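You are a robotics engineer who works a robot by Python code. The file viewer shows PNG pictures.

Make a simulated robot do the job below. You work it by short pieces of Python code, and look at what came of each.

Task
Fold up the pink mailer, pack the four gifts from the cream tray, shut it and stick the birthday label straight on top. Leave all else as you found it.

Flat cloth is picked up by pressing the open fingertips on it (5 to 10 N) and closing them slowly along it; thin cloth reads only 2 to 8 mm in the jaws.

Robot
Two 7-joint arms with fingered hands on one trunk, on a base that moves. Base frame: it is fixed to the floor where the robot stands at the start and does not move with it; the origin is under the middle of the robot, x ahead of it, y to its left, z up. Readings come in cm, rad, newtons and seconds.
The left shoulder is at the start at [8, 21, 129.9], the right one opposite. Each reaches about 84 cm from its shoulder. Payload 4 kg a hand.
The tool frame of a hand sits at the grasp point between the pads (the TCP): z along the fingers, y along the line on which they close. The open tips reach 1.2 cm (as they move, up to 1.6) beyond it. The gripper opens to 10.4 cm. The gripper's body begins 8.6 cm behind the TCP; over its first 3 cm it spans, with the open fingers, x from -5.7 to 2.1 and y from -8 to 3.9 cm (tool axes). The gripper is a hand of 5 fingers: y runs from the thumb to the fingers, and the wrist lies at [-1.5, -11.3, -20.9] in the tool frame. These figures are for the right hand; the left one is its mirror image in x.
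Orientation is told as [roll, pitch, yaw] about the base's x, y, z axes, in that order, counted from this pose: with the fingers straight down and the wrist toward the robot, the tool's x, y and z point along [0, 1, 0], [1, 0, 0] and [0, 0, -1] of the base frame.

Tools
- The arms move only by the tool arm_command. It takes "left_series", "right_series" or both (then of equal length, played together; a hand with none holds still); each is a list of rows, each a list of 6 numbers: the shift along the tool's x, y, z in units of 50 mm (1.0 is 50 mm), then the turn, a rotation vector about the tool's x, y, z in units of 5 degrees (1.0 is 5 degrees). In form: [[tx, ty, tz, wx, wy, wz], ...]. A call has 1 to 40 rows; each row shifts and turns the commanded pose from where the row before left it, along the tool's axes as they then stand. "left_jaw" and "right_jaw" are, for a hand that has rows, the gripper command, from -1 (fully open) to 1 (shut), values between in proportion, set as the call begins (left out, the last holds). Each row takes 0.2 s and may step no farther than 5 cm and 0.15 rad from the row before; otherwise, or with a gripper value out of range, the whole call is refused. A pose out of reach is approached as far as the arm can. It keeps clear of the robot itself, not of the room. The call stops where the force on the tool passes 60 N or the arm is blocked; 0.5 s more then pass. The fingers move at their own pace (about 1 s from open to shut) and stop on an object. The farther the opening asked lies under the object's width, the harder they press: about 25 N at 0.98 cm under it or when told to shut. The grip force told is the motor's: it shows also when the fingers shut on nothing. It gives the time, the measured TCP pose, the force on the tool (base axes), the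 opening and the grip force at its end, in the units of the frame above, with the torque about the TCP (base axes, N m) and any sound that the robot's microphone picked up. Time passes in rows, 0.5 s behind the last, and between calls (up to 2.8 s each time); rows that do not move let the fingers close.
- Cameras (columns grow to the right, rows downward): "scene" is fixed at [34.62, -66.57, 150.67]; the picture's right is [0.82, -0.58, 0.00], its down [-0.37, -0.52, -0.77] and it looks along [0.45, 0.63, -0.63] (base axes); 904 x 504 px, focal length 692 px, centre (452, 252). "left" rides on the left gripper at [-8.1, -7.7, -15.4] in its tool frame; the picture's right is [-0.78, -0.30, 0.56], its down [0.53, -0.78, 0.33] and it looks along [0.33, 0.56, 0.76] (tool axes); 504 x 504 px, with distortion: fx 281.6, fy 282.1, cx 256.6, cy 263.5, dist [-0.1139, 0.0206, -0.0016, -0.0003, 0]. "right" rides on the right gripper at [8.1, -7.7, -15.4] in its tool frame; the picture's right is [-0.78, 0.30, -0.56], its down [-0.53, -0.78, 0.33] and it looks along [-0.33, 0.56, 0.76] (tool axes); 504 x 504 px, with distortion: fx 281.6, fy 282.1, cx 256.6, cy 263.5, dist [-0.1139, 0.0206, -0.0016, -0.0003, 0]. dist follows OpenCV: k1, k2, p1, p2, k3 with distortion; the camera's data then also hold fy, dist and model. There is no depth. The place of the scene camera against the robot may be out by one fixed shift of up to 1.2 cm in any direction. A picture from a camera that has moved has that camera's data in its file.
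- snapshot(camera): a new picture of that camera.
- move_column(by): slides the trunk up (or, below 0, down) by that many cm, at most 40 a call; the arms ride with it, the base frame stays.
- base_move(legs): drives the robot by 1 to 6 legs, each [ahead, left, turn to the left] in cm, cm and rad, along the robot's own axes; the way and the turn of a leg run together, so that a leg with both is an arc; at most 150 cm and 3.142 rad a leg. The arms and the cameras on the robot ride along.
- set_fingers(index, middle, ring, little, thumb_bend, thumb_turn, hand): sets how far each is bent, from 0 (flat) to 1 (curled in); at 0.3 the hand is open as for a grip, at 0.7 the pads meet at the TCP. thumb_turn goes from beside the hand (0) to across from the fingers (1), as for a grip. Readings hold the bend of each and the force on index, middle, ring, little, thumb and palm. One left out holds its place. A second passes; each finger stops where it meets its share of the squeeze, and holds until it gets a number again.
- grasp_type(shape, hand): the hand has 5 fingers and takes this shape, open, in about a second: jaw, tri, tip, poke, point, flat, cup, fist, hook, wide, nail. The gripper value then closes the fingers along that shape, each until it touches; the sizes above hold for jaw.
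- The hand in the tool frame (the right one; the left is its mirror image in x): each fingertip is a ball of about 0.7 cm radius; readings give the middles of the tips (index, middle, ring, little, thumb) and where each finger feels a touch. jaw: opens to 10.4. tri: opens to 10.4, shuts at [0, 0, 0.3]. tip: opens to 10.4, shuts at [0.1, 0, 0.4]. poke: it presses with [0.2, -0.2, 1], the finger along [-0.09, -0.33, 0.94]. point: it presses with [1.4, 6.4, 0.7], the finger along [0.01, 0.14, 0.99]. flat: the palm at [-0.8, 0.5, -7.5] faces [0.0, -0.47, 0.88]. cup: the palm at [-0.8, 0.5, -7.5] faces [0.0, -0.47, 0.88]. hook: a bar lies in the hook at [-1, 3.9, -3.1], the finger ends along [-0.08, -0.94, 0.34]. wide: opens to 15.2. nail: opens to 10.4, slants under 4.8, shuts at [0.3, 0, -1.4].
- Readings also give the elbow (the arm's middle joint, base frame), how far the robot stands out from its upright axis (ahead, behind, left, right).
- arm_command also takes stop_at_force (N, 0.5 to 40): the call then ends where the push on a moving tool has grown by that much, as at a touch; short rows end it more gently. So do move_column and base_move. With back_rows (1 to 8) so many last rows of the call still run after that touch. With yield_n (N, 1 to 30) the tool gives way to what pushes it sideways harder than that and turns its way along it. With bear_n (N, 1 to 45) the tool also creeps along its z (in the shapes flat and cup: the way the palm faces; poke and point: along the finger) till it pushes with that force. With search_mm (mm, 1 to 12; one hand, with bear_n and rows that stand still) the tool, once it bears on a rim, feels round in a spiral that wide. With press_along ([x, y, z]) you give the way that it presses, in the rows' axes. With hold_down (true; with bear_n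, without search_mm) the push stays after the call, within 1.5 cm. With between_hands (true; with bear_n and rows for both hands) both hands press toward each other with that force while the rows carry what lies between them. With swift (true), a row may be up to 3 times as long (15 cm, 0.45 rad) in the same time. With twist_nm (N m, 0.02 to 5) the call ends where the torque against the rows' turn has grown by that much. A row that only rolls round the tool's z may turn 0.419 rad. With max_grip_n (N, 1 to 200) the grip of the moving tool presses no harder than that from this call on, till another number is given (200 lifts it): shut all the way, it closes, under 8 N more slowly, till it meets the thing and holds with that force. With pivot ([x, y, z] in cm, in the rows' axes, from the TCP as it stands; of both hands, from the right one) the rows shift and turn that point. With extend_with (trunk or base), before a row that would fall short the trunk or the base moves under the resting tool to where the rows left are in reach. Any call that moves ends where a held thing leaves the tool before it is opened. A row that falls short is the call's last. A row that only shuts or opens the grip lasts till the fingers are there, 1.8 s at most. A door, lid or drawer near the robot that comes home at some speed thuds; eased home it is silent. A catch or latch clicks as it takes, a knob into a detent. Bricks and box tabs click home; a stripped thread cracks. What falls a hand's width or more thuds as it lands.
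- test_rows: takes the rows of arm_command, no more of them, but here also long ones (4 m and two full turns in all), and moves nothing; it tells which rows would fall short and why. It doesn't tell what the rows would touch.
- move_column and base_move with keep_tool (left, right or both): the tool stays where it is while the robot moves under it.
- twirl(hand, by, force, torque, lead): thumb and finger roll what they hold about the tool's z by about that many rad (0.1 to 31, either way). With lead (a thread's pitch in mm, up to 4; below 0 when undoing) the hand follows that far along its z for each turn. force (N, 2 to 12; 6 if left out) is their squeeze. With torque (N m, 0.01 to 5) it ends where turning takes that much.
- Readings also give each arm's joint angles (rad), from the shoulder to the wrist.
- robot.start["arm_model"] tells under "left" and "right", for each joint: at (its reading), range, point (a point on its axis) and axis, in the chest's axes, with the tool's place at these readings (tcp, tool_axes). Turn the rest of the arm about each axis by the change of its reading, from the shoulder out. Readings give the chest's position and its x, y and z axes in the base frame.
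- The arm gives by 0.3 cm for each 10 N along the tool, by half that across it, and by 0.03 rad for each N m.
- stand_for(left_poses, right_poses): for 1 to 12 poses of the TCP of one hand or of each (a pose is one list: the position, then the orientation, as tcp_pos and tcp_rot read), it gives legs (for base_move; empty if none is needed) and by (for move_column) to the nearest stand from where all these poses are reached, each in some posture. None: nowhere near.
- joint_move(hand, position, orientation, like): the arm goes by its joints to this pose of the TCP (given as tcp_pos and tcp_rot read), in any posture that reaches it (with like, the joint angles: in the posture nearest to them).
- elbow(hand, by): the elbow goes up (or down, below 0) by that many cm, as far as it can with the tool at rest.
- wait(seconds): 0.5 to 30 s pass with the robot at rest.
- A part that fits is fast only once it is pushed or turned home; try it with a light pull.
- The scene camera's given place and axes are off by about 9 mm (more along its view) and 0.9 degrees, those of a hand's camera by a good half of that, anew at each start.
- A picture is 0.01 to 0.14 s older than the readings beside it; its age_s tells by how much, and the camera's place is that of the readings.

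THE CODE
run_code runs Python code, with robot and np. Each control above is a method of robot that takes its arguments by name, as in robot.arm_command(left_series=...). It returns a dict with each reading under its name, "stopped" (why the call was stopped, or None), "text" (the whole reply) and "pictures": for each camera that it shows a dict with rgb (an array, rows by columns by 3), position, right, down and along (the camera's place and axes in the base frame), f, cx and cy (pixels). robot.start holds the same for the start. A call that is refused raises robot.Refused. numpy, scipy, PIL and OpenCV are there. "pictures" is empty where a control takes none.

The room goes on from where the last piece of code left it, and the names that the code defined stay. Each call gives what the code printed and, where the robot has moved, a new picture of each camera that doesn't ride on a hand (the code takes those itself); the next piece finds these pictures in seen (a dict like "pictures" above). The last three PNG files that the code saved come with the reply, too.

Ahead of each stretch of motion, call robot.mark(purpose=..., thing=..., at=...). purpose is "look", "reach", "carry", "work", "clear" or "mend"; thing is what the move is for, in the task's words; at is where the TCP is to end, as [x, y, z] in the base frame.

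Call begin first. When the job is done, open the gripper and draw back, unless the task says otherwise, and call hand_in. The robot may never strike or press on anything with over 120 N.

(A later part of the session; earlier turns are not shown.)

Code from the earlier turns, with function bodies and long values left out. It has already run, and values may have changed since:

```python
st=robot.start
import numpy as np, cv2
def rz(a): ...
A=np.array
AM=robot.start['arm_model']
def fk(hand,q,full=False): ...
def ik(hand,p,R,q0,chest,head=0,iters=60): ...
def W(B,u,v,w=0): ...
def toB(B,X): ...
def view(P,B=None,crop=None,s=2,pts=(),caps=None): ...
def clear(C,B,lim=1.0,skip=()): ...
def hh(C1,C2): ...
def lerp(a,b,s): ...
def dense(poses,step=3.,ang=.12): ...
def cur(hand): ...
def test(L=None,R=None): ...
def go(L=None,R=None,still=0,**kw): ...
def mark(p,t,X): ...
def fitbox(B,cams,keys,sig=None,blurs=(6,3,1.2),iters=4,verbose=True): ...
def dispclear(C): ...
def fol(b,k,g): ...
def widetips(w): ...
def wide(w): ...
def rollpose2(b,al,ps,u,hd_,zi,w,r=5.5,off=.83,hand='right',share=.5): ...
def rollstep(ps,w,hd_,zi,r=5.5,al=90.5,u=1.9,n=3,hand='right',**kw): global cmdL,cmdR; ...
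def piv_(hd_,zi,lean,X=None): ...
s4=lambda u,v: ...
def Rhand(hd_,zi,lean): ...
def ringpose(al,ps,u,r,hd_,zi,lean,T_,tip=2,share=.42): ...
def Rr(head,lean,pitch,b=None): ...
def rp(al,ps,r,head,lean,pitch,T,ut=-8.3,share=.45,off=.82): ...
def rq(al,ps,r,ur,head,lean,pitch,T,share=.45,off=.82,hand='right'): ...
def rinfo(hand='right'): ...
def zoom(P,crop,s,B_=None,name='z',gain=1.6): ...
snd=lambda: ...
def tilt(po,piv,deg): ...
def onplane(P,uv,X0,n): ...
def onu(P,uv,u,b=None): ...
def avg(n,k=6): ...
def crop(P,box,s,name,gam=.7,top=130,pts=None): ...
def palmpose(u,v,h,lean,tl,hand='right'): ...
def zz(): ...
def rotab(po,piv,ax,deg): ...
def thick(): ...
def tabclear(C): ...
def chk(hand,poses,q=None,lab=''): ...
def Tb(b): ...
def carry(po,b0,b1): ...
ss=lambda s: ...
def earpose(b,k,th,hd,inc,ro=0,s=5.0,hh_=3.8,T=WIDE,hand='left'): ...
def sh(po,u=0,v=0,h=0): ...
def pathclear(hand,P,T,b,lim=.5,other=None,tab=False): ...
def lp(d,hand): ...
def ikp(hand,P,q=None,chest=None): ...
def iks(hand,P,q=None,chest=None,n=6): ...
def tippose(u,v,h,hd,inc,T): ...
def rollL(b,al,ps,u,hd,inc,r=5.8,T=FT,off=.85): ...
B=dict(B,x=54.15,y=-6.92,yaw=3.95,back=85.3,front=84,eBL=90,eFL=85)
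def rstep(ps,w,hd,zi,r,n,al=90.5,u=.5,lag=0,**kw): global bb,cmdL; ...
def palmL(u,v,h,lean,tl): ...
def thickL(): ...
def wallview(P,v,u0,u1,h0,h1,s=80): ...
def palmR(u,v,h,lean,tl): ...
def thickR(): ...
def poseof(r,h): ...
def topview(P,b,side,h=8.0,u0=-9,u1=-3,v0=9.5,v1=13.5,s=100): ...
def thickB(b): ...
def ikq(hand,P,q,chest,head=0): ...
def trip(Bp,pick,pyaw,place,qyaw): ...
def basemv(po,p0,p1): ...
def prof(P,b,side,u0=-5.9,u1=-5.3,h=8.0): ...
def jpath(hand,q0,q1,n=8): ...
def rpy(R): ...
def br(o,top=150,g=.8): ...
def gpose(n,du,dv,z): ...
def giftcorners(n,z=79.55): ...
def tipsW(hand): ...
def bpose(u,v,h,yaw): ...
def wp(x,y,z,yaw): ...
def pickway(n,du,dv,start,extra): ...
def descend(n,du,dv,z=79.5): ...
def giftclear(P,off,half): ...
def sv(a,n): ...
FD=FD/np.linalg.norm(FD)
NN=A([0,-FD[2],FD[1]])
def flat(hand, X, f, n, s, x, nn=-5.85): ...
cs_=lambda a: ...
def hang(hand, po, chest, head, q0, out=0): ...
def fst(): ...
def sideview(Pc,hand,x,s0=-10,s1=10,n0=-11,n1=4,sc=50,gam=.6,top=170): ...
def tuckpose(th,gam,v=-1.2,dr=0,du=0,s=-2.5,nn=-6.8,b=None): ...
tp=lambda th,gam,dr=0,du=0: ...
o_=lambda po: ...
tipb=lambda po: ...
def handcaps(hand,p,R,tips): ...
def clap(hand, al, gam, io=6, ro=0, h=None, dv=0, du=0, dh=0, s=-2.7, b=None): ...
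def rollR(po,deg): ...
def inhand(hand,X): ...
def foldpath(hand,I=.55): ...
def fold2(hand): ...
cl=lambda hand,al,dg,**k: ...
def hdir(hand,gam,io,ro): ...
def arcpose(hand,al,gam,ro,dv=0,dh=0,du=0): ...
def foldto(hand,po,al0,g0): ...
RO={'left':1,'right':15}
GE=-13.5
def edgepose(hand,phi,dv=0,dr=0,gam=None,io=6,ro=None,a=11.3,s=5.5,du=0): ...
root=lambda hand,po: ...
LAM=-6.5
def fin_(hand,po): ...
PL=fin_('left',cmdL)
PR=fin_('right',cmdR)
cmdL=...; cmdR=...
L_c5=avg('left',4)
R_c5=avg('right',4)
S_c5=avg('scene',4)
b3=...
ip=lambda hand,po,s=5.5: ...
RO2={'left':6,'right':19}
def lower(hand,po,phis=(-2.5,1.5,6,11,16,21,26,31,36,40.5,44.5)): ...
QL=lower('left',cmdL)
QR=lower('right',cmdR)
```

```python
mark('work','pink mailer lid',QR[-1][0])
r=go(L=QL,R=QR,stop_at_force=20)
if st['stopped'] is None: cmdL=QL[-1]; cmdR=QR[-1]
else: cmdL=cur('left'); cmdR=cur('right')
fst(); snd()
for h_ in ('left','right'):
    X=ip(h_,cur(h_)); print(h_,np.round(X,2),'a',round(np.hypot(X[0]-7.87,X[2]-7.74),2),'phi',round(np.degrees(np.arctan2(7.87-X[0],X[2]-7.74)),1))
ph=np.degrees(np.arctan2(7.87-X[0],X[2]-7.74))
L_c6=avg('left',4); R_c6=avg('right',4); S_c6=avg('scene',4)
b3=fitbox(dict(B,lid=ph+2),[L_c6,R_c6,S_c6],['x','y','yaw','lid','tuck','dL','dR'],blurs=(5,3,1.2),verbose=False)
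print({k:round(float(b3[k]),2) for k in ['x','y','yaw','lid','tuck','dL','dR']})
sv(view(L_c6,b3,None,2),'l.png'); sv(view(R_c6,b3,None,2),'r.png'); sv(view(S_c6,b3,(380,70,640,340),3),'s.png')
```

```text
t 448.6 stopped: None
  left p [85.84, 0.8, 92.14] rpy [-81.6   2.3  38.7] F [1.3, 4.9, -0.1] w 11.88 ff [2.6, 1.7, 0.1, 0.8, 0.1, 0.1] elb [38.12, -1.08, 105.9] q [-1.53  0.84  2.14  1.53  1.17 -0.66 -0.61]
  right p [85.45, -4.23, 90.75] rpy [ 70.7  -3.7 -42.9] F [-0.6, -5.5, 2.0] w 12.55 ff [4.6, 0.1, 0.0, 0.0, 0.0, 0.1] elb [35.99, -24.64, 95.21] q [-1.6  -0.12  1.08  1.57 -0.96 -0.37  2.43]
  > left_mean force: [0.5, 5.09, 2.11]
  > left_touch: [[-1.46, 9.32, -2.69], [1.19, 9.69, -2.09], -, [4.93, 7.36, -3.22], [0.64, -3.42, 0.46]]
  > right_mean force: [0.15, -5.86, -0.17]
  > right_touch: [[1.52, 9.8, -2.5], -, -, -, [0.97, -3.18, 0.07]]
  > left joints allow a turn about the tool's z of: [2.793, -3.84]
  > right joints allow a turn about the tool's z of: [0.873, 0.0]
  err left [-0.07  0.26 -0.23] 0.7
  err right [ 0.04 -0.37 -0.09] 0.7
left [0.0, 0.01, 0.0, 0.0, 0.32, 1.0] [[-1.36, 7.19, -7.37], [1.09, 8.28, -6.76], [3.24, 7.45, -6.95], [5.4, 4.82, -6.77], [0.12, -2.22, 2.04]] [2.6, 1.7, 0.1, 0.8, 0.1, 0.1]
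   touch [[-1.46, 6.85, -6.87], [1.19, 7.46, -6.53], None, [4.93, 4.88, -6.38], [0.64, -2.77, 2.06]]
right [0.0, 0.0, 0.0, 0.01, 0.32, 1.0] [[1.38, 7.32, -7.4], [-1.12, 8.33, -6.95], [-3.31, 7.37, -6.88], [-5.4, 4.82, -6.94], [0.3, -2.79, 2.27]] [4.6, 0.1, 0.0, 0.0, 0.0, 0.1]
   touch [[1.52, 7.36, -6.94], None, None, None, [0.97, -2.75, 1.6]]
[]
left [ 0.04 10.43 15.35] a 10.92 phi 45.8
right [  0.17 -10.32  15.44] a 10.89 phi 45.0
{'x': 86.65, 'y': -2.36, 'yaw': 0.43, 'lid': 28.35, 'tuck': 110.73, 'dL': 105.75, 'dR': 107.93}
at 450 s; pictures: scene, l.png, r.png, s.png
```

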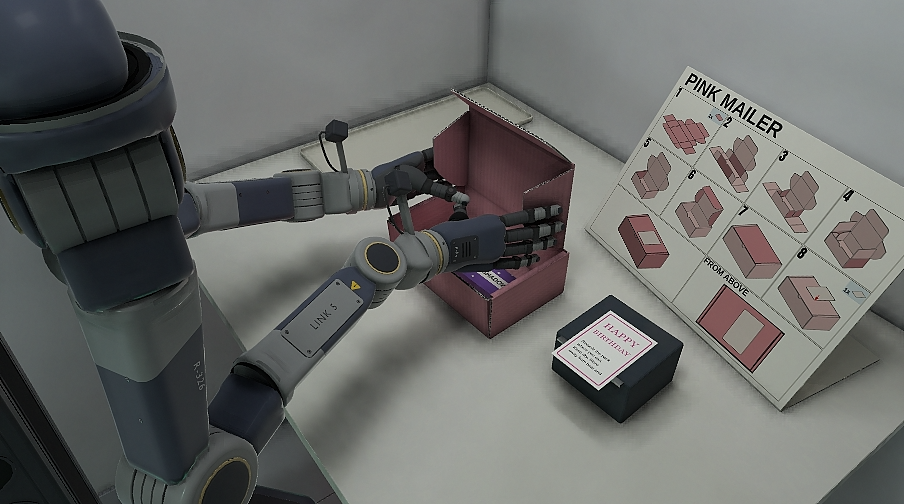

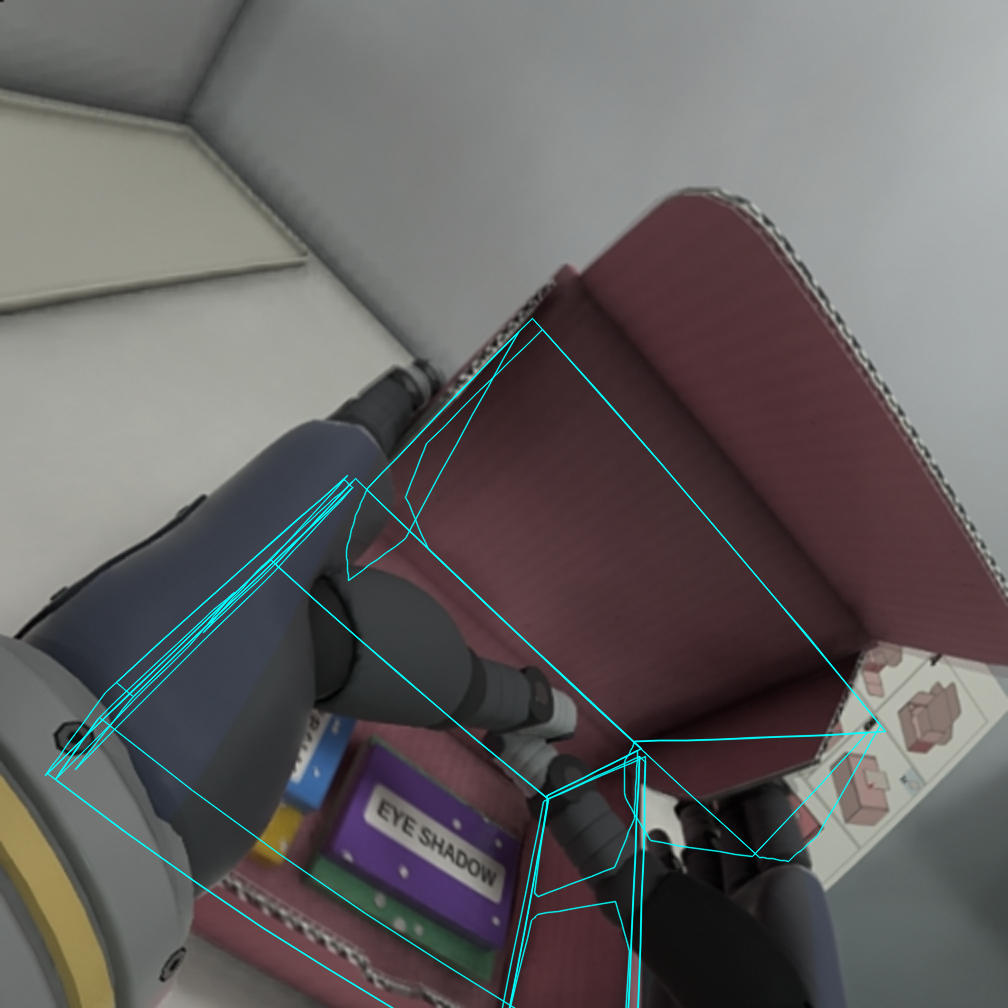

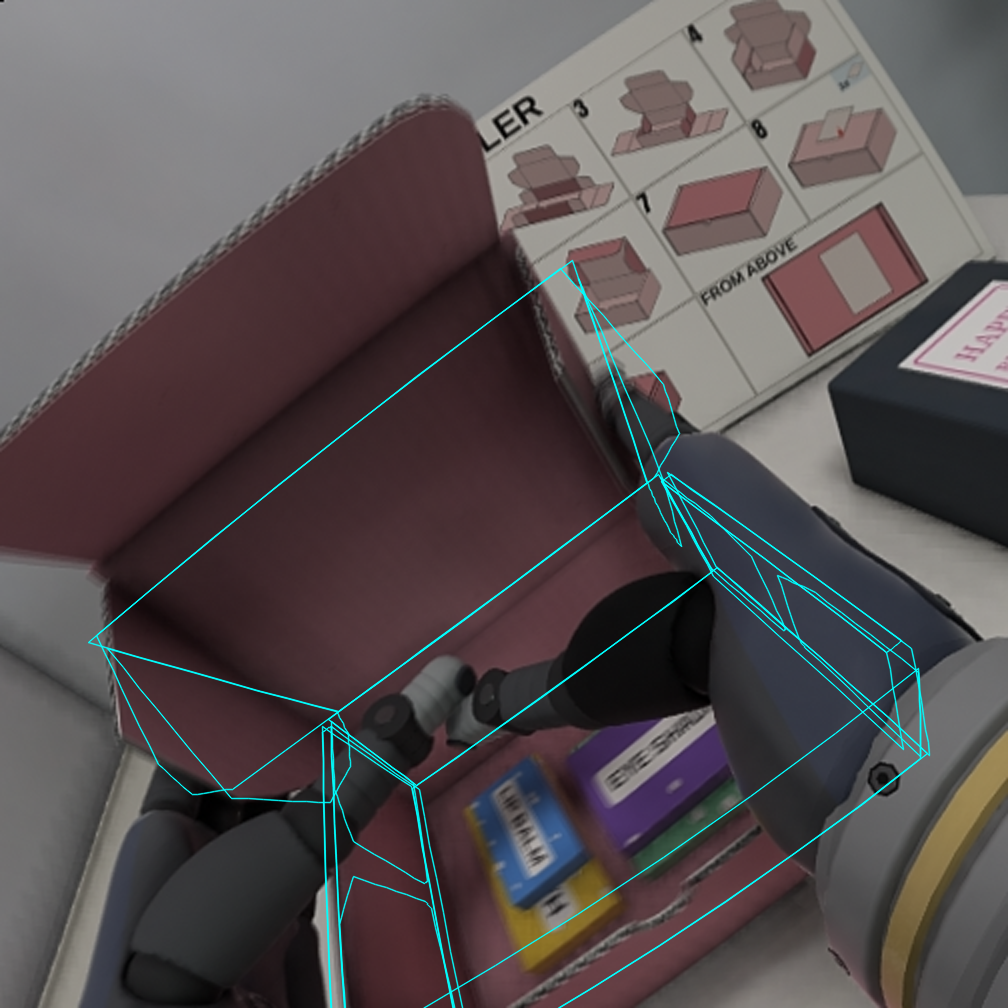

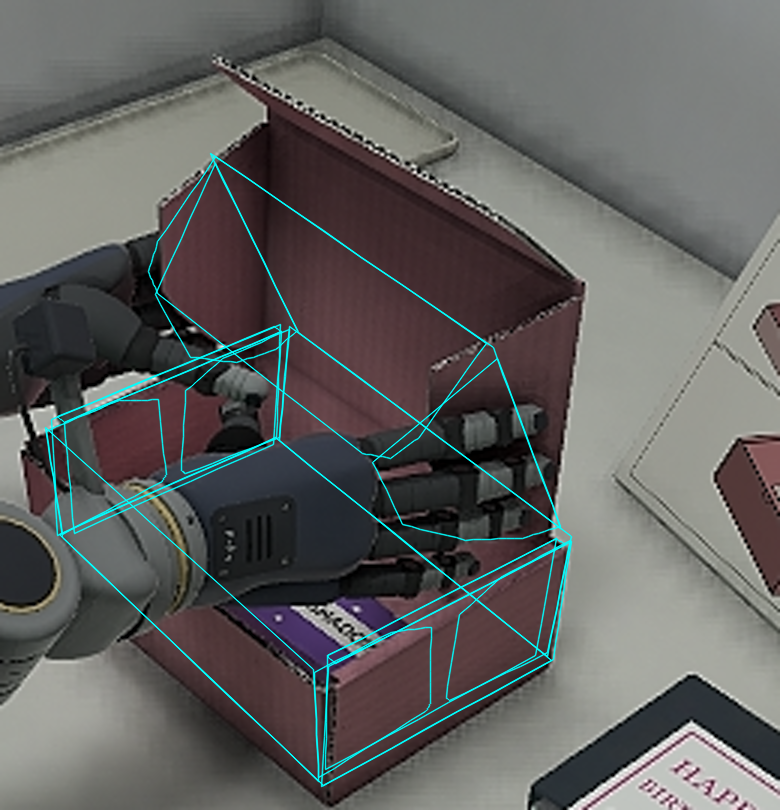

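```python
L_c6=avg('left',4); R_c6=avg('right',4); S_c6=avg('scene',4)
r=robot.snapshot(camera='left'); print(r['text'][:2500] if isinstance(r,dict) and 'text' in r else r.keys())
b3=fitbox(dict(B,x=85.6,y=-2.2,yaw=-1,lid=6,tuck=47,dL=98,dR=98),[L_c6,R_c6,S_c6],['x','y','yaw','lid','tuck','dL','dR'],blurs=(8,5,3,1.2),verbose=False)
print({k:round(float(b3[k]),2) for k in ['x','y','yaw','lid','tuck','dL','dR']})
sv(view(L_c6,b3,None,2),'l.png'); sv(view(R_c6,b3,None,2),'r.png'); sv(view(S_c6,b3,(360,70,620,360),3),'s.png')
```

```text
taken
{'x': 85.31, 'y': -2.97, 'yaw': 4.39, 'lid': 5.11, 'tuck': 46.26, 'dL': 89.93, 'dR': 113.75}
at 450 s; pictures: l.png, r.png, s.png
```

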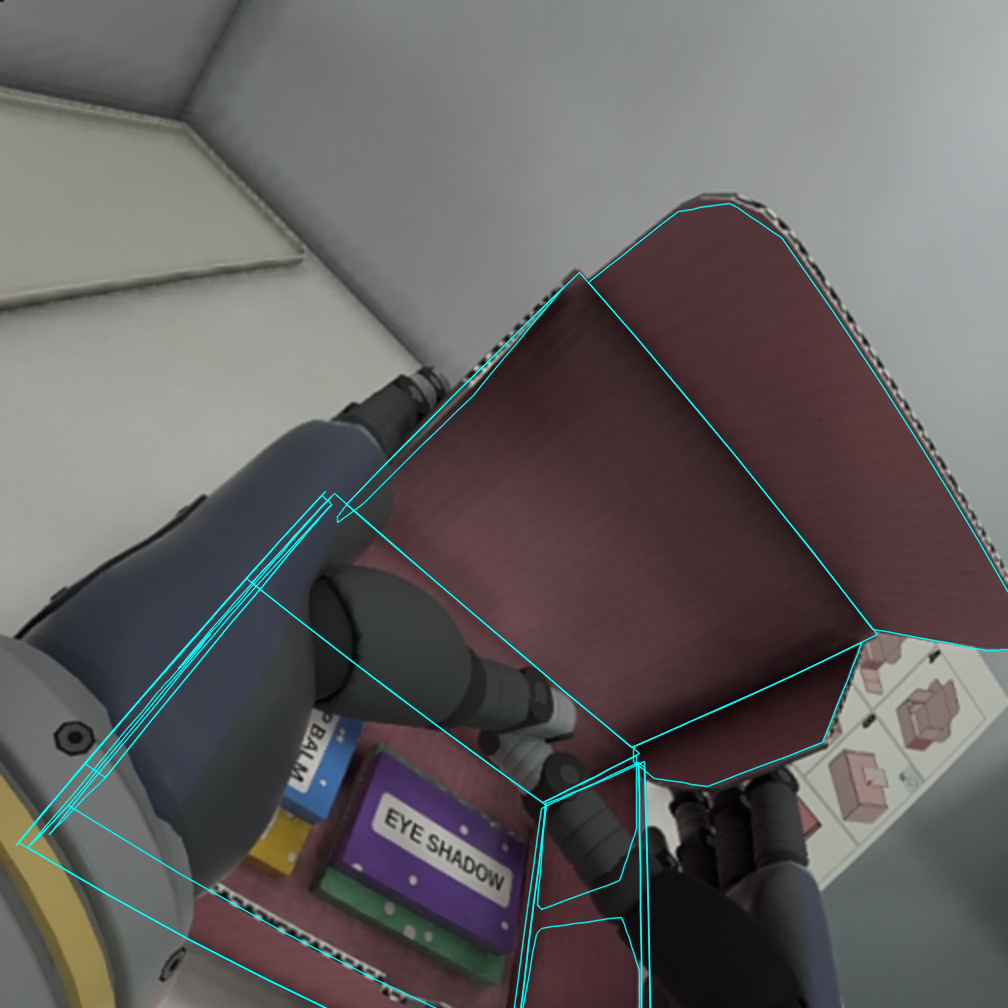

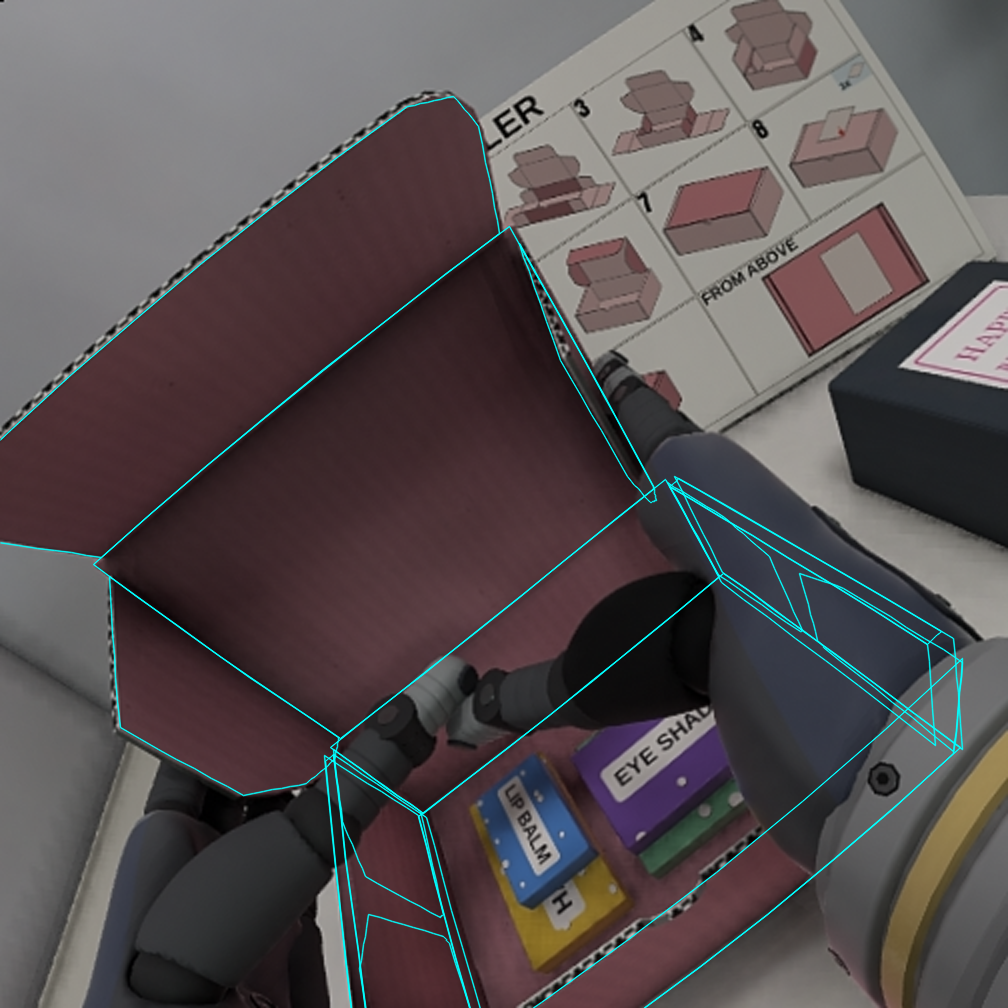

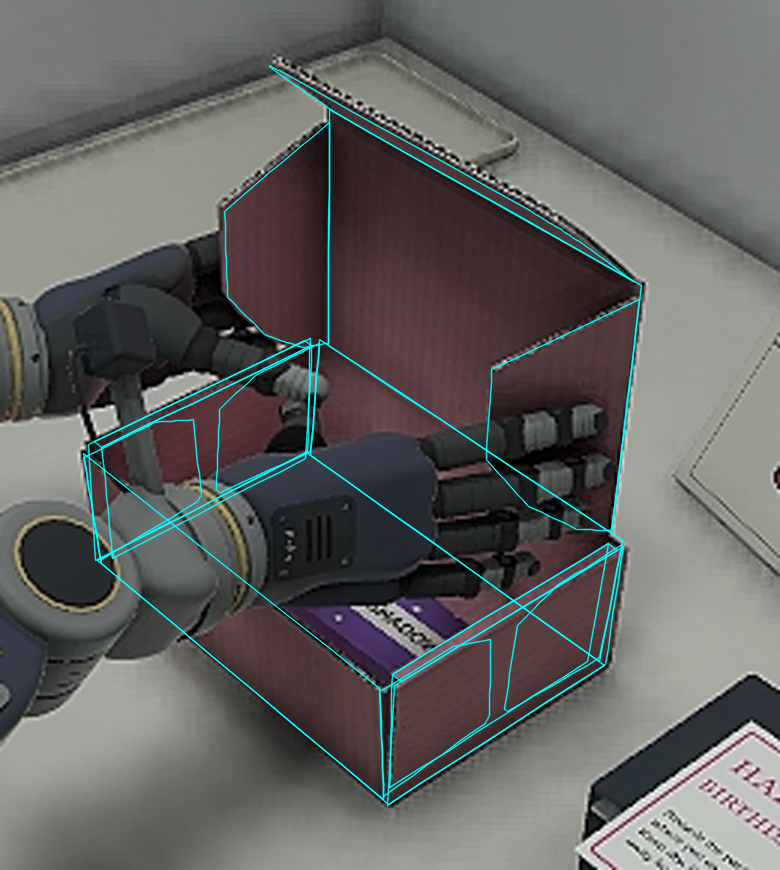

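```python
B.update({k:float(b3[k]) for k in ['x','y','yaw','lid','tuck','dL','dR']})
print(st['chest position'],st['left_joint angles'],st['right_joint angles'])
Bt=dict(B,x=93.8,y=-2.0,yaw=-3.0)
def bl(t): return dict(B,**{k:B[k]+(Bt[k]-B[k])*t for k in ('x','y','yaw')})
ts=[0,.05,.15,.3,.45,.6,.75,.88,.96,1]
PL=[carry(cmdL,B,bl(t)) for t in ts]; PR=[carry(cmdR,B,bl(t)) for t in ts]
def shb(b,po,u=0,v=0,h=0): return (po[0]+W(b,u,v,h)-W(b,0,0,0),po[1])
for dv,du,dh in ((.8,0,0),(2,0,0),(3.5,-.3,.2),(5,-1.5,.8),(6,-3.5,1.8),(6.3,-6,3)):
    PL.append(shb(Bt,carry(cmdL,B,Bt),du,dv,dh)); PR.append(shb(Bt,carry(cmdR,B,Bt),du,-dv,dh))
print(test(L=PL,R=PR)); iks('left',PL); iks('right',PR)
br=dict(Bt,lid=0,dL=52,dR=59)
for hand,Q in (('left',PL),('right',PR)):
    for po in Q[-4:]: print(hand,clear(handcaps(hand,*po,'flat'),br,1.0), dispclear(handcaps(hand,*po,'flat')))
```

```text
[31.39, 1.19, 124.99] [-1.527, 0.841, 2.145, 1.534, 1.171, -0.663, -0.607] [-1.597, -0.122, 1.079, 1.573, -0.962, -0.367, 2.426]
TEST: every row is in reach
left fingertips at the last pose, as now bent (base frame): [[96.4, 14.9, 96.6], [97.1, 14.6, 94.1], [96.1, 15.4, 91.9], [93.3, 15.6, 90.1], [87.0, 5.9, 95.1]]
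right fingertips at the last pose, as now bent (base frame): [[91.9, -18.3, 96.9], [92.6, -18.5, 94.0], [91.3, -18.5, 92.1], [88.5, -18.2, 90.4], [85.7, -5.7, 93.6]]
None
  0 e 0.0 q [-1.51  0.86  2.11  1.49  1.13 -0.68 -0.62] elb [ 39.  -1. 106.] wr [64. 10. 94.]
  2 e 0.0 q [-1.44  0.84  2.06  1.45  1.09 -0.69 -0.58] elb [ 40.  -1. 106.] wr [66. 11. 94.]
  4 e 0.0 q [-1.3   0.83  1.96  1.37  1.   -0.73 -0.54] elb [ 43.  -0. 105.] wr [69. 12. 94.]
  6 e 0.0 q [-1.15  0.85  1.89  1.27  0.92 -0.78 -0.53] elb [ 47.   1. 106.] wr [72. 13. 94.]
  8 e 0.03 q [-1.04  0.87  1.85  1.2   0.86 -0.81 -0.54] elb [ 49.   1. 106.] wr [74. 14. 94.]
  10 e 0.01 q [-1.    0.87  1.84  1.19  0.84 -0.83 -0.53] elb [ 50.   2. 106.] wr [74. 14. 94.]
  12 e 0.0 q [-0.96  0.85  1.83  1.22  0.82 -0.9  -0.48] elb [ 51.   2. 106.] wr [74. 17. 94.]
  14 e 0.0 q [-1.05  0.8   1.87  1.4   0.81 -0.98 -0.36] elb [ 48.   2. 104.] wr [71. 20. 96.]
  15 e 0.0 q [-1.16  0.77  1.92  1.52  0.83 -1.   -0.29] elb [ 46.   2. 104.] wr [69. 20. 97.]
  max err 0.03 elb y -1.0 2.0 elb z 104.0 q6 -1.0 q4 1.18 1.52 q5 0.81 1.13 q7 -0.62 -0.29
  0 e 0.01 q [-1.57 -0.19  1.03  1.6  -0.98 -0.41  2.51] elb [ 37. -27.  96.] wr [ 63. -11.  96.]
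  2 e 0.02 q [-1.6  -0.11  1.13  1.56 -0.97 -0.37  2.43] elb [ 37. -24.  95.] wr [ 64. -10.  96.]
  4 e 0.03 q [-1.55  0.14  1.32  1.48 -0.83 -0.23  2.03] elb [ 37. -16.  95.] wr [67. -9. 96.]
  6 e 0.01 q [-1.36  0.29  1.27  1.39 -0.76 -0.17  1.8 ] elb [ 39. -11.  96.] wr [69. -8. 96.]
  8 e 0.0 q [-1.27  0.38  1.25  1.33 -0.8  -0.13  1.75] elb [41. -9. 97.] wr [71. -7. 96.]
  10 e 0.0 q [-1.23  0.37  1.21  1.33 -0.77 -0.14  1.75] elb [ 41. -10.  97.] wr [71. -8. 96.]
  12 e 0.01 q [-1.15  0.26  1.09  1.38 -0.63 -0.18  1.72] elb [ 40. -13.  96.] wr [ 70. -11.  96.]
  14 e 0.02 q [-1.33  0.05  1.14  1.56 -0.66 -0.3   1.94] elb [ 38. -19.  95.] wr [ 67. -13.  97.]
  15 e 0.01 q [-1.41 -0.12  1.05  1.67 -0.79 -0.44  2.24] elb [ 37. -24.  95.] wr [ 64. -13.  99.]
  max err 0.03 elb y -27.0 -9.0 elb z 95.0 q6 -0.44 q4 1.32 1.67 q5 -0.98 -0.58 q7 1.72 2.51
left [('dL', 'idx1', -0.65)] (26.0, 'thumb3')
left [('dL', 'idx2', 0.65)] (27.7, 'thumb3')
left [] (29.2, 'thumb3')
left [] (30.1, 'thumb3')
right [('dR', 'mid2', -0.75)] (7.6, 'lit3')
right [('dR', 'idx3', -0.72)] (6.3, 'lit3')
right [('dR', 'idx3', 0.6)] (6.1, 'lit3')
right [] (6.8, 'lit3')
at 450 s; pictures: scene
```

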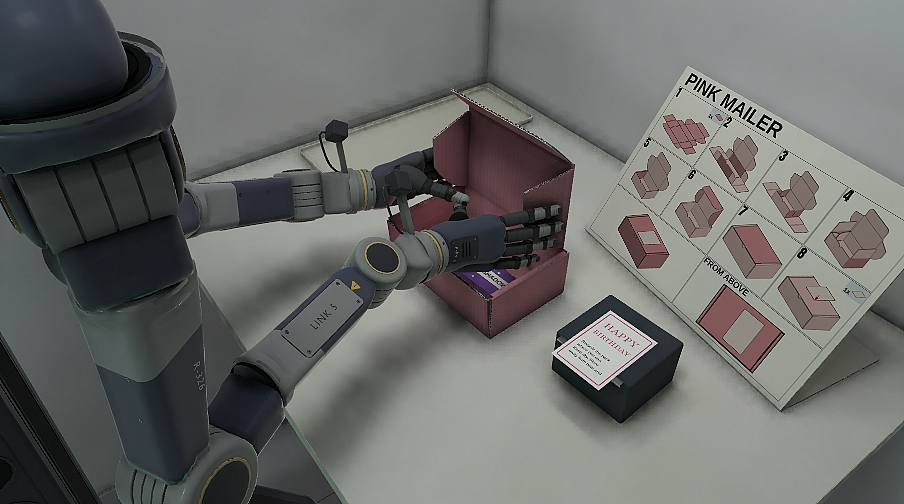

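```python
Bt=dict(B,x=91.0,y=-1.9,yaw=-3.0,lid=-1,dL=53,dR=58)
def pinch(hand,phi,al,psi,io=28,a=10.5,bp=5.0,back=0,dv=0,dh=0,du=0,b=None):
    b=b or B; sg=-1 if hand=='right' else 1
    c,s_=cs_(phi); ca,sa=cs_(al); e=bp*sa
    X=A([7.87-a*s_-e*c+du,sg*(10.4+bp*ca+dv),7.74+a*c-e*s_+dh])
    cp_,sp=cs_(psi); ci,si=cs_(io); Q=rz(b['yaw'])
    z=Q@A([cp_*ci,-sg*sp*ci,-si]); y=Q@A([sp,sg*cp_,0]); R=np.c_[np.cross(y,z),y,z]
    return (W(b,*X)-R@A([-sg*.1,0,.4+back]),R)
def ppath(hand,b):
    al0=b['dL'] if hand=='left' else b['dR']
    P=[pinch(hand,-4.5,al0,32,back=k,b=b) for k in (9,6,3,0)]
    P+=[pinch(hand,-4.5,al0+(95-al0)*t,32-9*t,b=b) for t in (.25,.5,.75,1)]
    P+=[pinch(hand,p_,95,23,b=b) for p_ in (2,8,14,20,26,32,38,43)]
    return P
chest=A(st['chest position']); head=st['robot x, y, heading'][2]
RG=A(AM['right']['range']); RGL=A(AM['left']['range'])
rng=np.random.default_rng(0)
def track(hand,P,q):
    Qs=[];E=[];es=[]
    for po in P:
        q,e,el,wr=ik(hand,po[0],po[1],q,chest,head); Qs.append(q.copy()); E.append(el); es.append(e)
    return A(Qs),A(E),max(es)
CAND={}
for hand in ('left','right'):
    P=ppath(hand,Bt); out=[]
    rg=RG if hand=='right' else RGL
    for k in range(120):
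        q0=rg[:,0]+(rg[:,1]-rg[:,0])*rng.uniform(.1,.9,7); q0[1]=rng.uniform(.1,.9); q0[3]=1.6
        q,e,el,wr=ik(hand,P[0][0],P[0][1],q0,chest,head,150)
        if e>.1: continue
        lat=(el[1]-chest[1]+.05*(el[0]-chest[0]))*(1 if hand=='left' else -1)
        if not 22<lat<36: continue
        Qs,E,em=track(hand,P,q)
        mar=min((Qs-rg[:,0]).min(),(rg[:,1]-Qs).min())
        out.append((em,mar,q,Qs[-1],E[0],E[-1],np.abs(np.diff(Qs,axis=0)).max(),np.abs(Qs[:,5]).min()))
    CAND[hand]=out
    for o in sorted(out,key=lambda o:-o[1])[:12]:
        print(hand,round(o[0],2),round(o[1],2),np.round(o[2],2),np.round(o[3],2),np.round(o[4]),np.round(o[5]),round(o[6],2),round(o[7],2))
```

```text
left 0.03 0.58 [ 0.09  0.14 -0.27  1.87 -0.31 -0.87  1.61] [-0.32  0.11 -0.22  1.52 -0.99 -0.9   2.42] [41. 23. 95.] [41. 22. 95.] 0.13 0.76
left 0.03 0.58 [ 0.19  0.15 -0.38  1.87 -0.32 -0.87  1.63] [-0.24  0.11 -0.32  1.52 -0.98 -0.91  2.42] [42. 23. 95.] [41. 22. 95.] 0.13 0.77
left 0.03 0.57 [ 0.26  0.15 -0.46  1.87 -0.32 -0.87  1.64] [-0.18  0.11 -0.38  1.52 -0.98 -0.91  2.43] [42. 24. 95.] [41. 23. 95.] 0.13 0.78
left 0.03 0.57 [ 0.3   0.16 -0.51  1.87 -0.32 -0.88  1.65] [-0.15  0.12 -0.42  1.52 -0.98 -0.92  2.43] [42. 24. 95.] [41. 23. 95.] 0.13 0.78
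left 0.03 0.57 [ 0.33  0.16 -0.54  1.87 -0.32 -0.88  1.66] [-0.13  0.12 -0.45  1.52 -0.98 -0.92  2.43] [42. 24. 95.] [41. 23. 95.] 0.13 0.79
left 0.03 0.56 [ 0.46  0.17 -0.68  1.87 -0.32 -0.89  1.69] [-0.03  0.12 -0.55  1.52 -0.97 -0.93  2.44] [42. 25. 95.] [41. 23. 95.] 0.13 0.81
left 0.03 0.56 [ 0.49  0.18 -0.72  1.87 -0.32 -0.89  1.7 ] [-0.01  0.12 -0.58  1.52 -0.97 -0.93  2.45] [42. 25. 95.] [41. 23. 95.] 0.13 0.81
left 0.03 0.55 [ 0.53  0.18 -0.76  1.87 -0.32 -0.89  1.71] [ 0.01  0.13 -0.6   1.52 -0.96 -0.94  2.45] [42. 25. 95.] [41. 23. 95.] 0.13 0.82
left 0.03 0.55 [ 0.53  0.18 -0.76  1.87 -0.32 -0.89  1.71] [ 0.01  0.13 -0.6   1.52 -0.96 -0.94  2.45] [42. 25. 95.] [41. 23. 95.] 0.13 0.82
left 0.03 0.54 [ 0.78  0.26 -1.08  1.87 -0.32 -0.92  1.82] [ 0.16  0.14 -0.78  1.52 -0.95 -0.96  2.47] [43. 28. 96.] [42. 24. 95.] 0.13 0.85
left 0.03 0.54 [ 0.79  0.26 -1.08  1.87 -0.32 -0.92  1.82] [ 0.16  0.14 -0.78  1.52 -0.95 -0.96  2.47] [43. 28. 96.] [42. 24. 95.] 0.13 0.85
left 0.01 0.53 [ 0.82  0.28 -1.14  1.87 -0.32 -0.93  1.85] [ 0.18  0.15 -0.81  1.52 -0.94 -0.96  2.47] [43. 29. 96.] [42. 24. 95.] 0.13 0.86
right 0.03 0.57 [ 0.75  0.08 -0.84  1.95 -0.31 -0.88  1.63] [ 0.28  0.04 -0.74  1.6  -0.99 -0.91  2.43] [ 39. -22.  95.] [ 39. -21.  95.] 0.14 0.83
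right 0.01 0.57 [ 0.81  0.09 -0.9   1.95 -0.31 -0.88  1.64] [ 0.32  0.04 -0.78  1.6  -0.99 -0.92  2.43] [ 39. -22.  95.] [ 39. -21.  95.] 0.15 0.84
right 0.0 0.57 [ 0.85  0.1  -0.95  1.95 -0.31 -0.88  1.65] [ 0.34  0.04 -0.8   1.6  -0.99 -0.92  2.43] [ 39. -22.  95.] [ 39. -21.  95.] 0.15 0.85
right 0.0 0.56 [ 1.12  0.17 -1.28  1.95 -0.32 -0.91  1.75] [ 0.48  0.05 -0.95  1.6  -0.99 -0.93  2.44] [ 39. -25.  95.] [ 39. -21.  95.] 0.18 0.88
right 0.01 0.56 [ 1.21  0.25 -1.42  1.95 -0.32 -0.93  1.85] [ 0.52  0.06 -1.    1.6  -0.98 -0.93  2.44] [ 40. -27.  96.] [ 39. -22.  95.] 0.18 0.89
right 0.02 0.56 [ 1.22  0.26 -1.43  1.95 -0.33 -0.93  1.86] [ 0.52  0.06 -1.    1.6  -0.98 -0.93  2.44] [ 40. -27.  96.] [ 39. -22.  95.] 0.18 0.89
right 0.0 0.56 [ 1.23  0.29 -1.46  1.95 -0.33 -0.94  1.89] [ 0.53  0.06 -1.01  1.6  -0.98 -0.93  2.44] [ 40. -28.  96.] [ 39. -22.  95.] 0.19 0.9
right 0.0 0.56 [ 1.25  0.43 -1.57  1.95 -0.32 -0.99  2.06] [ 0.6   0.06 -1.08  1.6  -0.98 -0.94  2.45] [ 41. -32.  98.] [ 39. -22.  95.] 0.17 0.91
right 0.03 0.05 [ 1.19  0.23 -1.38  1.95  2.82  0.92 -1.32] [ 0.8   0.59 -1.81  1.6   2.52  1.32 -0.29] [ 40. -26.  96.] [ 50. -33. 100.] 0.17 0.92
right 0.02 0.04 [ 0.96  0.12 -1.07  1.95  2.82  0.89 -1.46] [ 0.86  0.42 -1.7   1.6   2.39  1.21 -0.43] [ 39. -23.  95.] [ 46. -31.  98.] 0.16 0.87
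right 0.03 0.04 [ 1.05  0.14 -1.18  1.95  2.82  0.9  -1.43] [ 0.84  0.49 -1.75  1.6   2.45  1.26 -0.37] [ 39. -24.  95.] [ 47. -32.  99.] 0.18 0.89
right 0.03 0.02 [ 0.52  1.84 -2.55  1.95  0.1  -1.23 -2.5 ] [ 0.15  1.44 -2.54  1.6   0.31 -1.49 -2.44] [ 63. -35. 135.] [ 69. -25. 123.] 0.12 1.12
at 450 s; pictures: none, as the robot has not moved
```

```python
def bl(t): return dict(B,**{k:B[k]+(Bt[k]-B[k])*t for k in ('x','y','yaw')})
ts=[0,.06,.2,.4,.6,.8,.94,1]
PL=[carry(cmdL,B,bl(t)) for t in ts]; PR=[carry(cmdR,B,bl(t)) for t in ts]
n1=len(PL)
for dv,du,dh in ((.7,0,0),(2,0,0),(3.6,-.2,.2),(5.2,-1,.8),(6.3,-2.8,1.8),(6.6,-5.2,3),(6.6,-7.5,4.2)):
    PL.append(shb(Bt,carry(cmdL,B,Bt),du,dv,dh)); PR.append(shb(Bt,carry(cmdR,B,Bt),du,-dv,dh))
for hand,Q in (('left',PL),('right',PR)):
    for po in Q[-5:]: print(hand,clear(handcaps(hand,*po,'flat'),Bt,1.0), dispclear(handcaps(hand,*po,'flat')))
    q=A(st[hand+'_joint angles']); Qs,E,em=track(hand,Q,q); print(np.round(Qs[-1],2),np.round(E[-1]),em)
    P=ppath(hand,Bt); P2=dense([Q[-1],P[0]],2,.08)+P[1:]
    Q2,E2,em=track(hand,P2,Qs[-1]); 
    for i in (len(P2)-16,len(P2)-13,len(P2)-9,len(P2)-1): print('  rows',np.round(Q2[i],2),np.round(E2[i]),round(em,2))
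    qt=ik(hand,P[0][0],P[0][1],A([0,.12,-.15,1.9,-.32,-.88,1.62]),chest,head,150)[0]; print('  target',np.round(qt,2))
print(fk('left',A(st['left_joint angles'])),cur('left'))
```

```text
left [('dL', 'idx1', -0.48)] (26.4, 'thumb3')
left [('dL', 'idx2', 0.99)] (28.1, 'thumb3')
left [] (29.7, 'thumb3')
left [] (30.6, 'thumb3')
left [] (31.2, 'thumb3')
[-1.37  0.71  2.04  1.69  0.89 -1.02 -0.2 ] [ 41.   2. 103.] 0.016998738648191722
  rows [-1.21  1.12  1.88  1.87  0.08 -0.68 -0.04] [ 47.  -4. 113.] 0.0
  rows [-1.11  1.11  1.83  1.51  0.1  -0.42 -0.08] [ 49.  -3. 112.] 0.0
  rows [-1.24  1.22  1.91  1.46  0.04 -0.09 -0.04] [ 47.  -5. 115.] 0.0
  rows [-1.5   0.96  1.99  1.52  0.22 -0.03  0.1 ] [ 39.  -3. 109.] 0.0
  target [-0.01  0.14 -0.16  1.87 -0.32 -0.86  1.59]
right [('dR', 'mid2', -0.73)] (7.5, 'lit3')
right [('dR', 'idx3', -0.64)] (6.3, 'lit3')
right [('dR', 'idx3', 0.56)] (6.0, 'lit3')
right [] (6.7, 'lit3')
right [] (7.8, 'lit3')
[-1.43 -0.35  0.85  1.83 -0.89 -0.64  2.52] [ 36. -31.  97.] 0.02966174229163006
  rows [-1.85 -0.4   1.57  1.95 -0.32 -0.97  2.03] [ 40. -32.  97.] 24.04
  rows [-1.85 -0.56  1.57  1.71 -0.45 -0.96  2.4 ] [ 42. -36. 100.] 24.04
  rows [-1.85 -0.43  1.57  1.75 -0.67 -1.2   2.51] [ 41. -32.  98.] 24.04
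  rows [-1.74  0.18  1.48  1.6  -1.1  -0.74  2.29] [ 36. -15.  95.] 24.04
  target [ 0.06  0.06 -0.11  1.95 -0.31 -0.86  1.57]
(array([ 54.17,   2.39, -32.62]), array([[-0.12,  0.75,  0.65],
       [ 0.08,  0.66, -0.74],
       [-0.99, -0.04, -0.14]])) (array([85.84,  0.8 , 92.14]), array([[-0.12,  0.78,  0.61],
       [ 0.09,  0.62, -0.78],
       [-0.99, -0.04, -0.15]]))
at 450 s; pictures: none, as the robot has not moved
```

```python
def fkW(hand,q):
    p,R=fk(hand,q); Q=rz(np.degrees(head)); return (chest+Q@p,Q@R)
TIPO=A([[.6,5.9,.3],[-1.1,5.9,.4],[-2.8,6,0],[-4.3,5.7,-1.9],[0,-6,.2]])
ends={}
for hand,Q in (('left',PL),('right',PR)):
    q0=track(hand,Q,A(st[hand+'_joint angles']))[0][-1]
    tg=pinch(hand,-4.5,Bt['dL' if hand=='left' else 'dR'],32,back=10,b=Bt)
    qt=ik(hand,tg[0],tg[1],A([.2,.12,-.35,1.9,-.32,-.88,1.62]),chest,head,150)[0]
    ends[hand]=(Q[-1],tg,q0,qt)
for hand,oth in (('left',ends['right'][0]),('right',ends['left'][1])):
    _,tg,q0,qt=ends[hand]; print(hand,np.round(q0,2),np.round(qt,2))
    oh='right' if hand=='left' else 'left'
    for t in np.linspace(0,1,9):
        po=fkW(hand,q0+(qt-q0)*t); C=handcaps(hand,*po,TIPO)
        print('  ',np.round(toB(Bt,po[0]),1),np.round(po[1][:,2],2),clear(C,Bt,2.5),dispclear(C)[0],hh(C,handcaps(oh,*oth,TIPO)))
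```

```text
left [-1.37  0.71  2.04  1.69  0.89 -1.02 -0.2 ] [ 0.19  0.13 -0.36  1.9  -0.3  -0.88  1.6 ]
   [-6.2  7.2 18.4] [ 0.45 -0.88 -0.14] [] 28.2 (5.8, 'thumb3', 'thumb3')
   [-2.5  9.9 22.8] [ 0.47 -0.87 -0.18] [('dL', 'ring3', 0.65)] 31.9 (10.6, 'thumb3', 'thumb3')
   [-0.2 12.4 25.9] [ 0.49 -0.83 -0.25] [] 35.1 (14.9, 'thumb3', 'thumb3')
   [ 1.1 14.5 27.7] [ 0.53 -0.78 -0.33] [] 37.4 (17.8, 'thumb3', 'thumb3')
   [ 1.6 16.1 28.3] [ 0.57 -0.72 -0.4 ] [] 38.7 (19.3, 'thumb3', 'thumb3')
   [ 1.5 17.1 27.8] [ 0.61 -0.65 -0.45] [] 39.0 (19.6, 'thumb3', 'thumb3')
   [ 0.7 17.4 26.5] [ 0.64 -0.6  -0.48] [] 38.4 (18.7, 'thumb3', 'thumb3')
   [-0.6 16.8 24.9] [ 0.67 -0.56 -0.49] [] 37.1 (17.0, 'thumb3', 'thumb3')
   [-2.2 15.3 23.3] [ 0.7  -0.54 -0.47] [] 35.1 (14.5, 'thumb3', 'thumb3')
right [-1.43 -0.35  0.85  1.83 -0.89 -0.64  2.52] [ 0.27  0.04 -0.31  1.98 -0.28 -0.87  1.55]
   [ -7.9 -10.3  16.9] [ 0.76  0.56 -0.33] [] 7.7 (19.1, 'thumb3', 'thumb3')
   [ -8.6 -11.6  15.6] [ 0.77  0.51 -0.38] [] 5.9 (20.6, 'thumb3', 'thumb3')
   [ -8.8 -12.6  15.1] [ 0.77  0.48 -0.41] [] 4.8 (21.4, 'thumb3', 'thumb3')
   [ -8.6 -13.4  15.3] [ 0.77  0.46 -0.44] [] 4.6 (21.7, 'thumb3', 'thumb3')
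   [ -8.  -14.2  16.1] [ 0.78  0.45 -0.45] [] 5.0 (22.0, 'thumb3', 'thumb3')
   [ -7.1 -15.3  17.5] [ 0.78  0.44 -0.45] [] 6.1 (22.5, 'thumb3', 'thumb3')
   [ -6.  -16.8  19.3] [ 0.78  0.42 -0.45] [] 8.0 (23.4, 'thumb3', 'thumb3')
   [ -5.1 -18.7  21.3] [ 0.79  0.41 -0.46] [] 10.1 (25.0, 'thumb3', 'thumb3')
   [ -4.4 -20.9  23.3] [ 0.79  0.39 -0.47] [] 12.5 (27.1, 'thumb3', 'thumb3')
at 450 s; pictures: none, as the robot has not moved
```

```python
PL=PL[:n1]; PR=PR[:n1]
for (dv,du,dh),(dv2,du2,dh2) in zip(((.7,0,0),(2,0,0),(3.6,-.2,.2),(5.2,-1.2,.7),(6.5,-3.3,1.5),(7.4,-6,2.5),(7.9,-8.7,3.4),(8.2,-11,4)),((.7,0,0),(2,0,0),(3.7,-.2,.2),(5.5,-.9,.9),(6.7,-2.6,2.2),(7.2,-4.8,3.8),(7.4,-7,5.4),(7.5,-8.5,6.5))):
    PL.append(shb(Bt,carry(cmdL,B,Bt),du,dv,dh)); PR.append(shb(Bt,carry(cmdR,B,Bt),du2,-dv2,dh2))
print(test(L=PL,R=PR))
mark('mend','pink mailer',PR[-1][0])
r=go(L=PL,R=PR)
if st['stopped'] is None: cmdL=PL[-1]; cmdR=PR[-1]
else: cmdL=cur('left'); cmdR=cur('right')
fst()
L_c7=avg('left',3); R_c7=avg('right',3); S_c7=avg('scene',3)
b3=fitbox(dict(Bt),[L_c7,R_c7,S_c7],['x','y','yaw','lid','tuck','dL','dR'],blurs=(8,5,3,1.2),verbose=False)
print({k:round(float(b3[k]),2) for k in ['x','y','yaw','lid','tuck','dL','dR']})
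sv(view(L_c7,b3,None,2),'l.png'); sv(view(R_c7,b3,None,2),'r.png'); sv(view(S_c7,b3,(380,40,640,340),3),'s.png')
```

```text
TEST: every row is in reach
left fingertips at the last pose, as now bent (base frame): [[88.7, 17.2, 97.5], [89.4, 16.9, 95.1], [88.4, 17.7, 92.9], [85.6, 17.9, 91.1], [79.3, 8.1, 96.1]]
right fingertips at the last pose, as now bent (base frame): [[86.6, -19.2, 100.4], [87.2, -19.4, 97.5], [86.0, -19.5, 95.6], [83.1, -19.1, 93.9], [80.3, -6.7, 97.1]]
None
t 453.6 stopped: None
  left p [81.54, 10.2, 96.22] rpy [-81.9   2.5  30.8] F [0.6, -0.1, 0.6] w 11.46 ff [0.1, 0.0, 0.1, 0.0, 0.0, 0.0] elb [39.6, 1.6, 103.0] q [-1.48  0.69  2.26  1.81  1.   -1.11 -0.22]
  right p [82.08, -9.79, 97.21] rpy [ 70.5  -4.  -49.6] F [-0.8, -0.4, -0.4] w 12.09 ff [0.0, 0.1, 0.0, 0.0, 0.1, 0.0] elb [33.46, -29.13, 96.86] q [-1.3  -0.29  0.76  1.9  -0.77 -0.61  2.31]
  > left joints allow a turn about the tool's z of: [2.967, -2.967]
  > right joints allow a turn about the tool's z of: [1.396, -0.349]
  err left [ 0.05 -0.06 -0.15] 0.1
  err right [-0.03  0.05 -0.13] 0.2
left [0.01, 0.0, 0.0, 0.0, 0.32, 1.0] [[-1.21, 7.26, -6.8], [1.08, 8.5, -7.18], [3.25, 7.52, -7.24], [5.29, 4.84, -6.81], [0.22, -2.17, 2.03]] [0.1, 0.0, 0.1, 0.0, 0.0, 0.0]
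right [0.0, 0.0, 0.0, 0.01, 0.32, 1.0] [[1.22, 7.34, -6.87], [-0.98, 8.32, -7.3], [-3.31, 7.37, -6.88], [-5.4, 4.82, -6.94], [0.31, -2.83, 2.28]] [0.0, 0.1, 0.0, 0.0, 0.1, 0.0]
{'x': 91.74, 'y': -2.91, 'yaw': 6.62, 'lid': 2.88, 'tuck': 45.83, 'dL': 57.67, 'dR': 68.0}
at 454 s; pictures: scene, l.png, r.png, s.png
```

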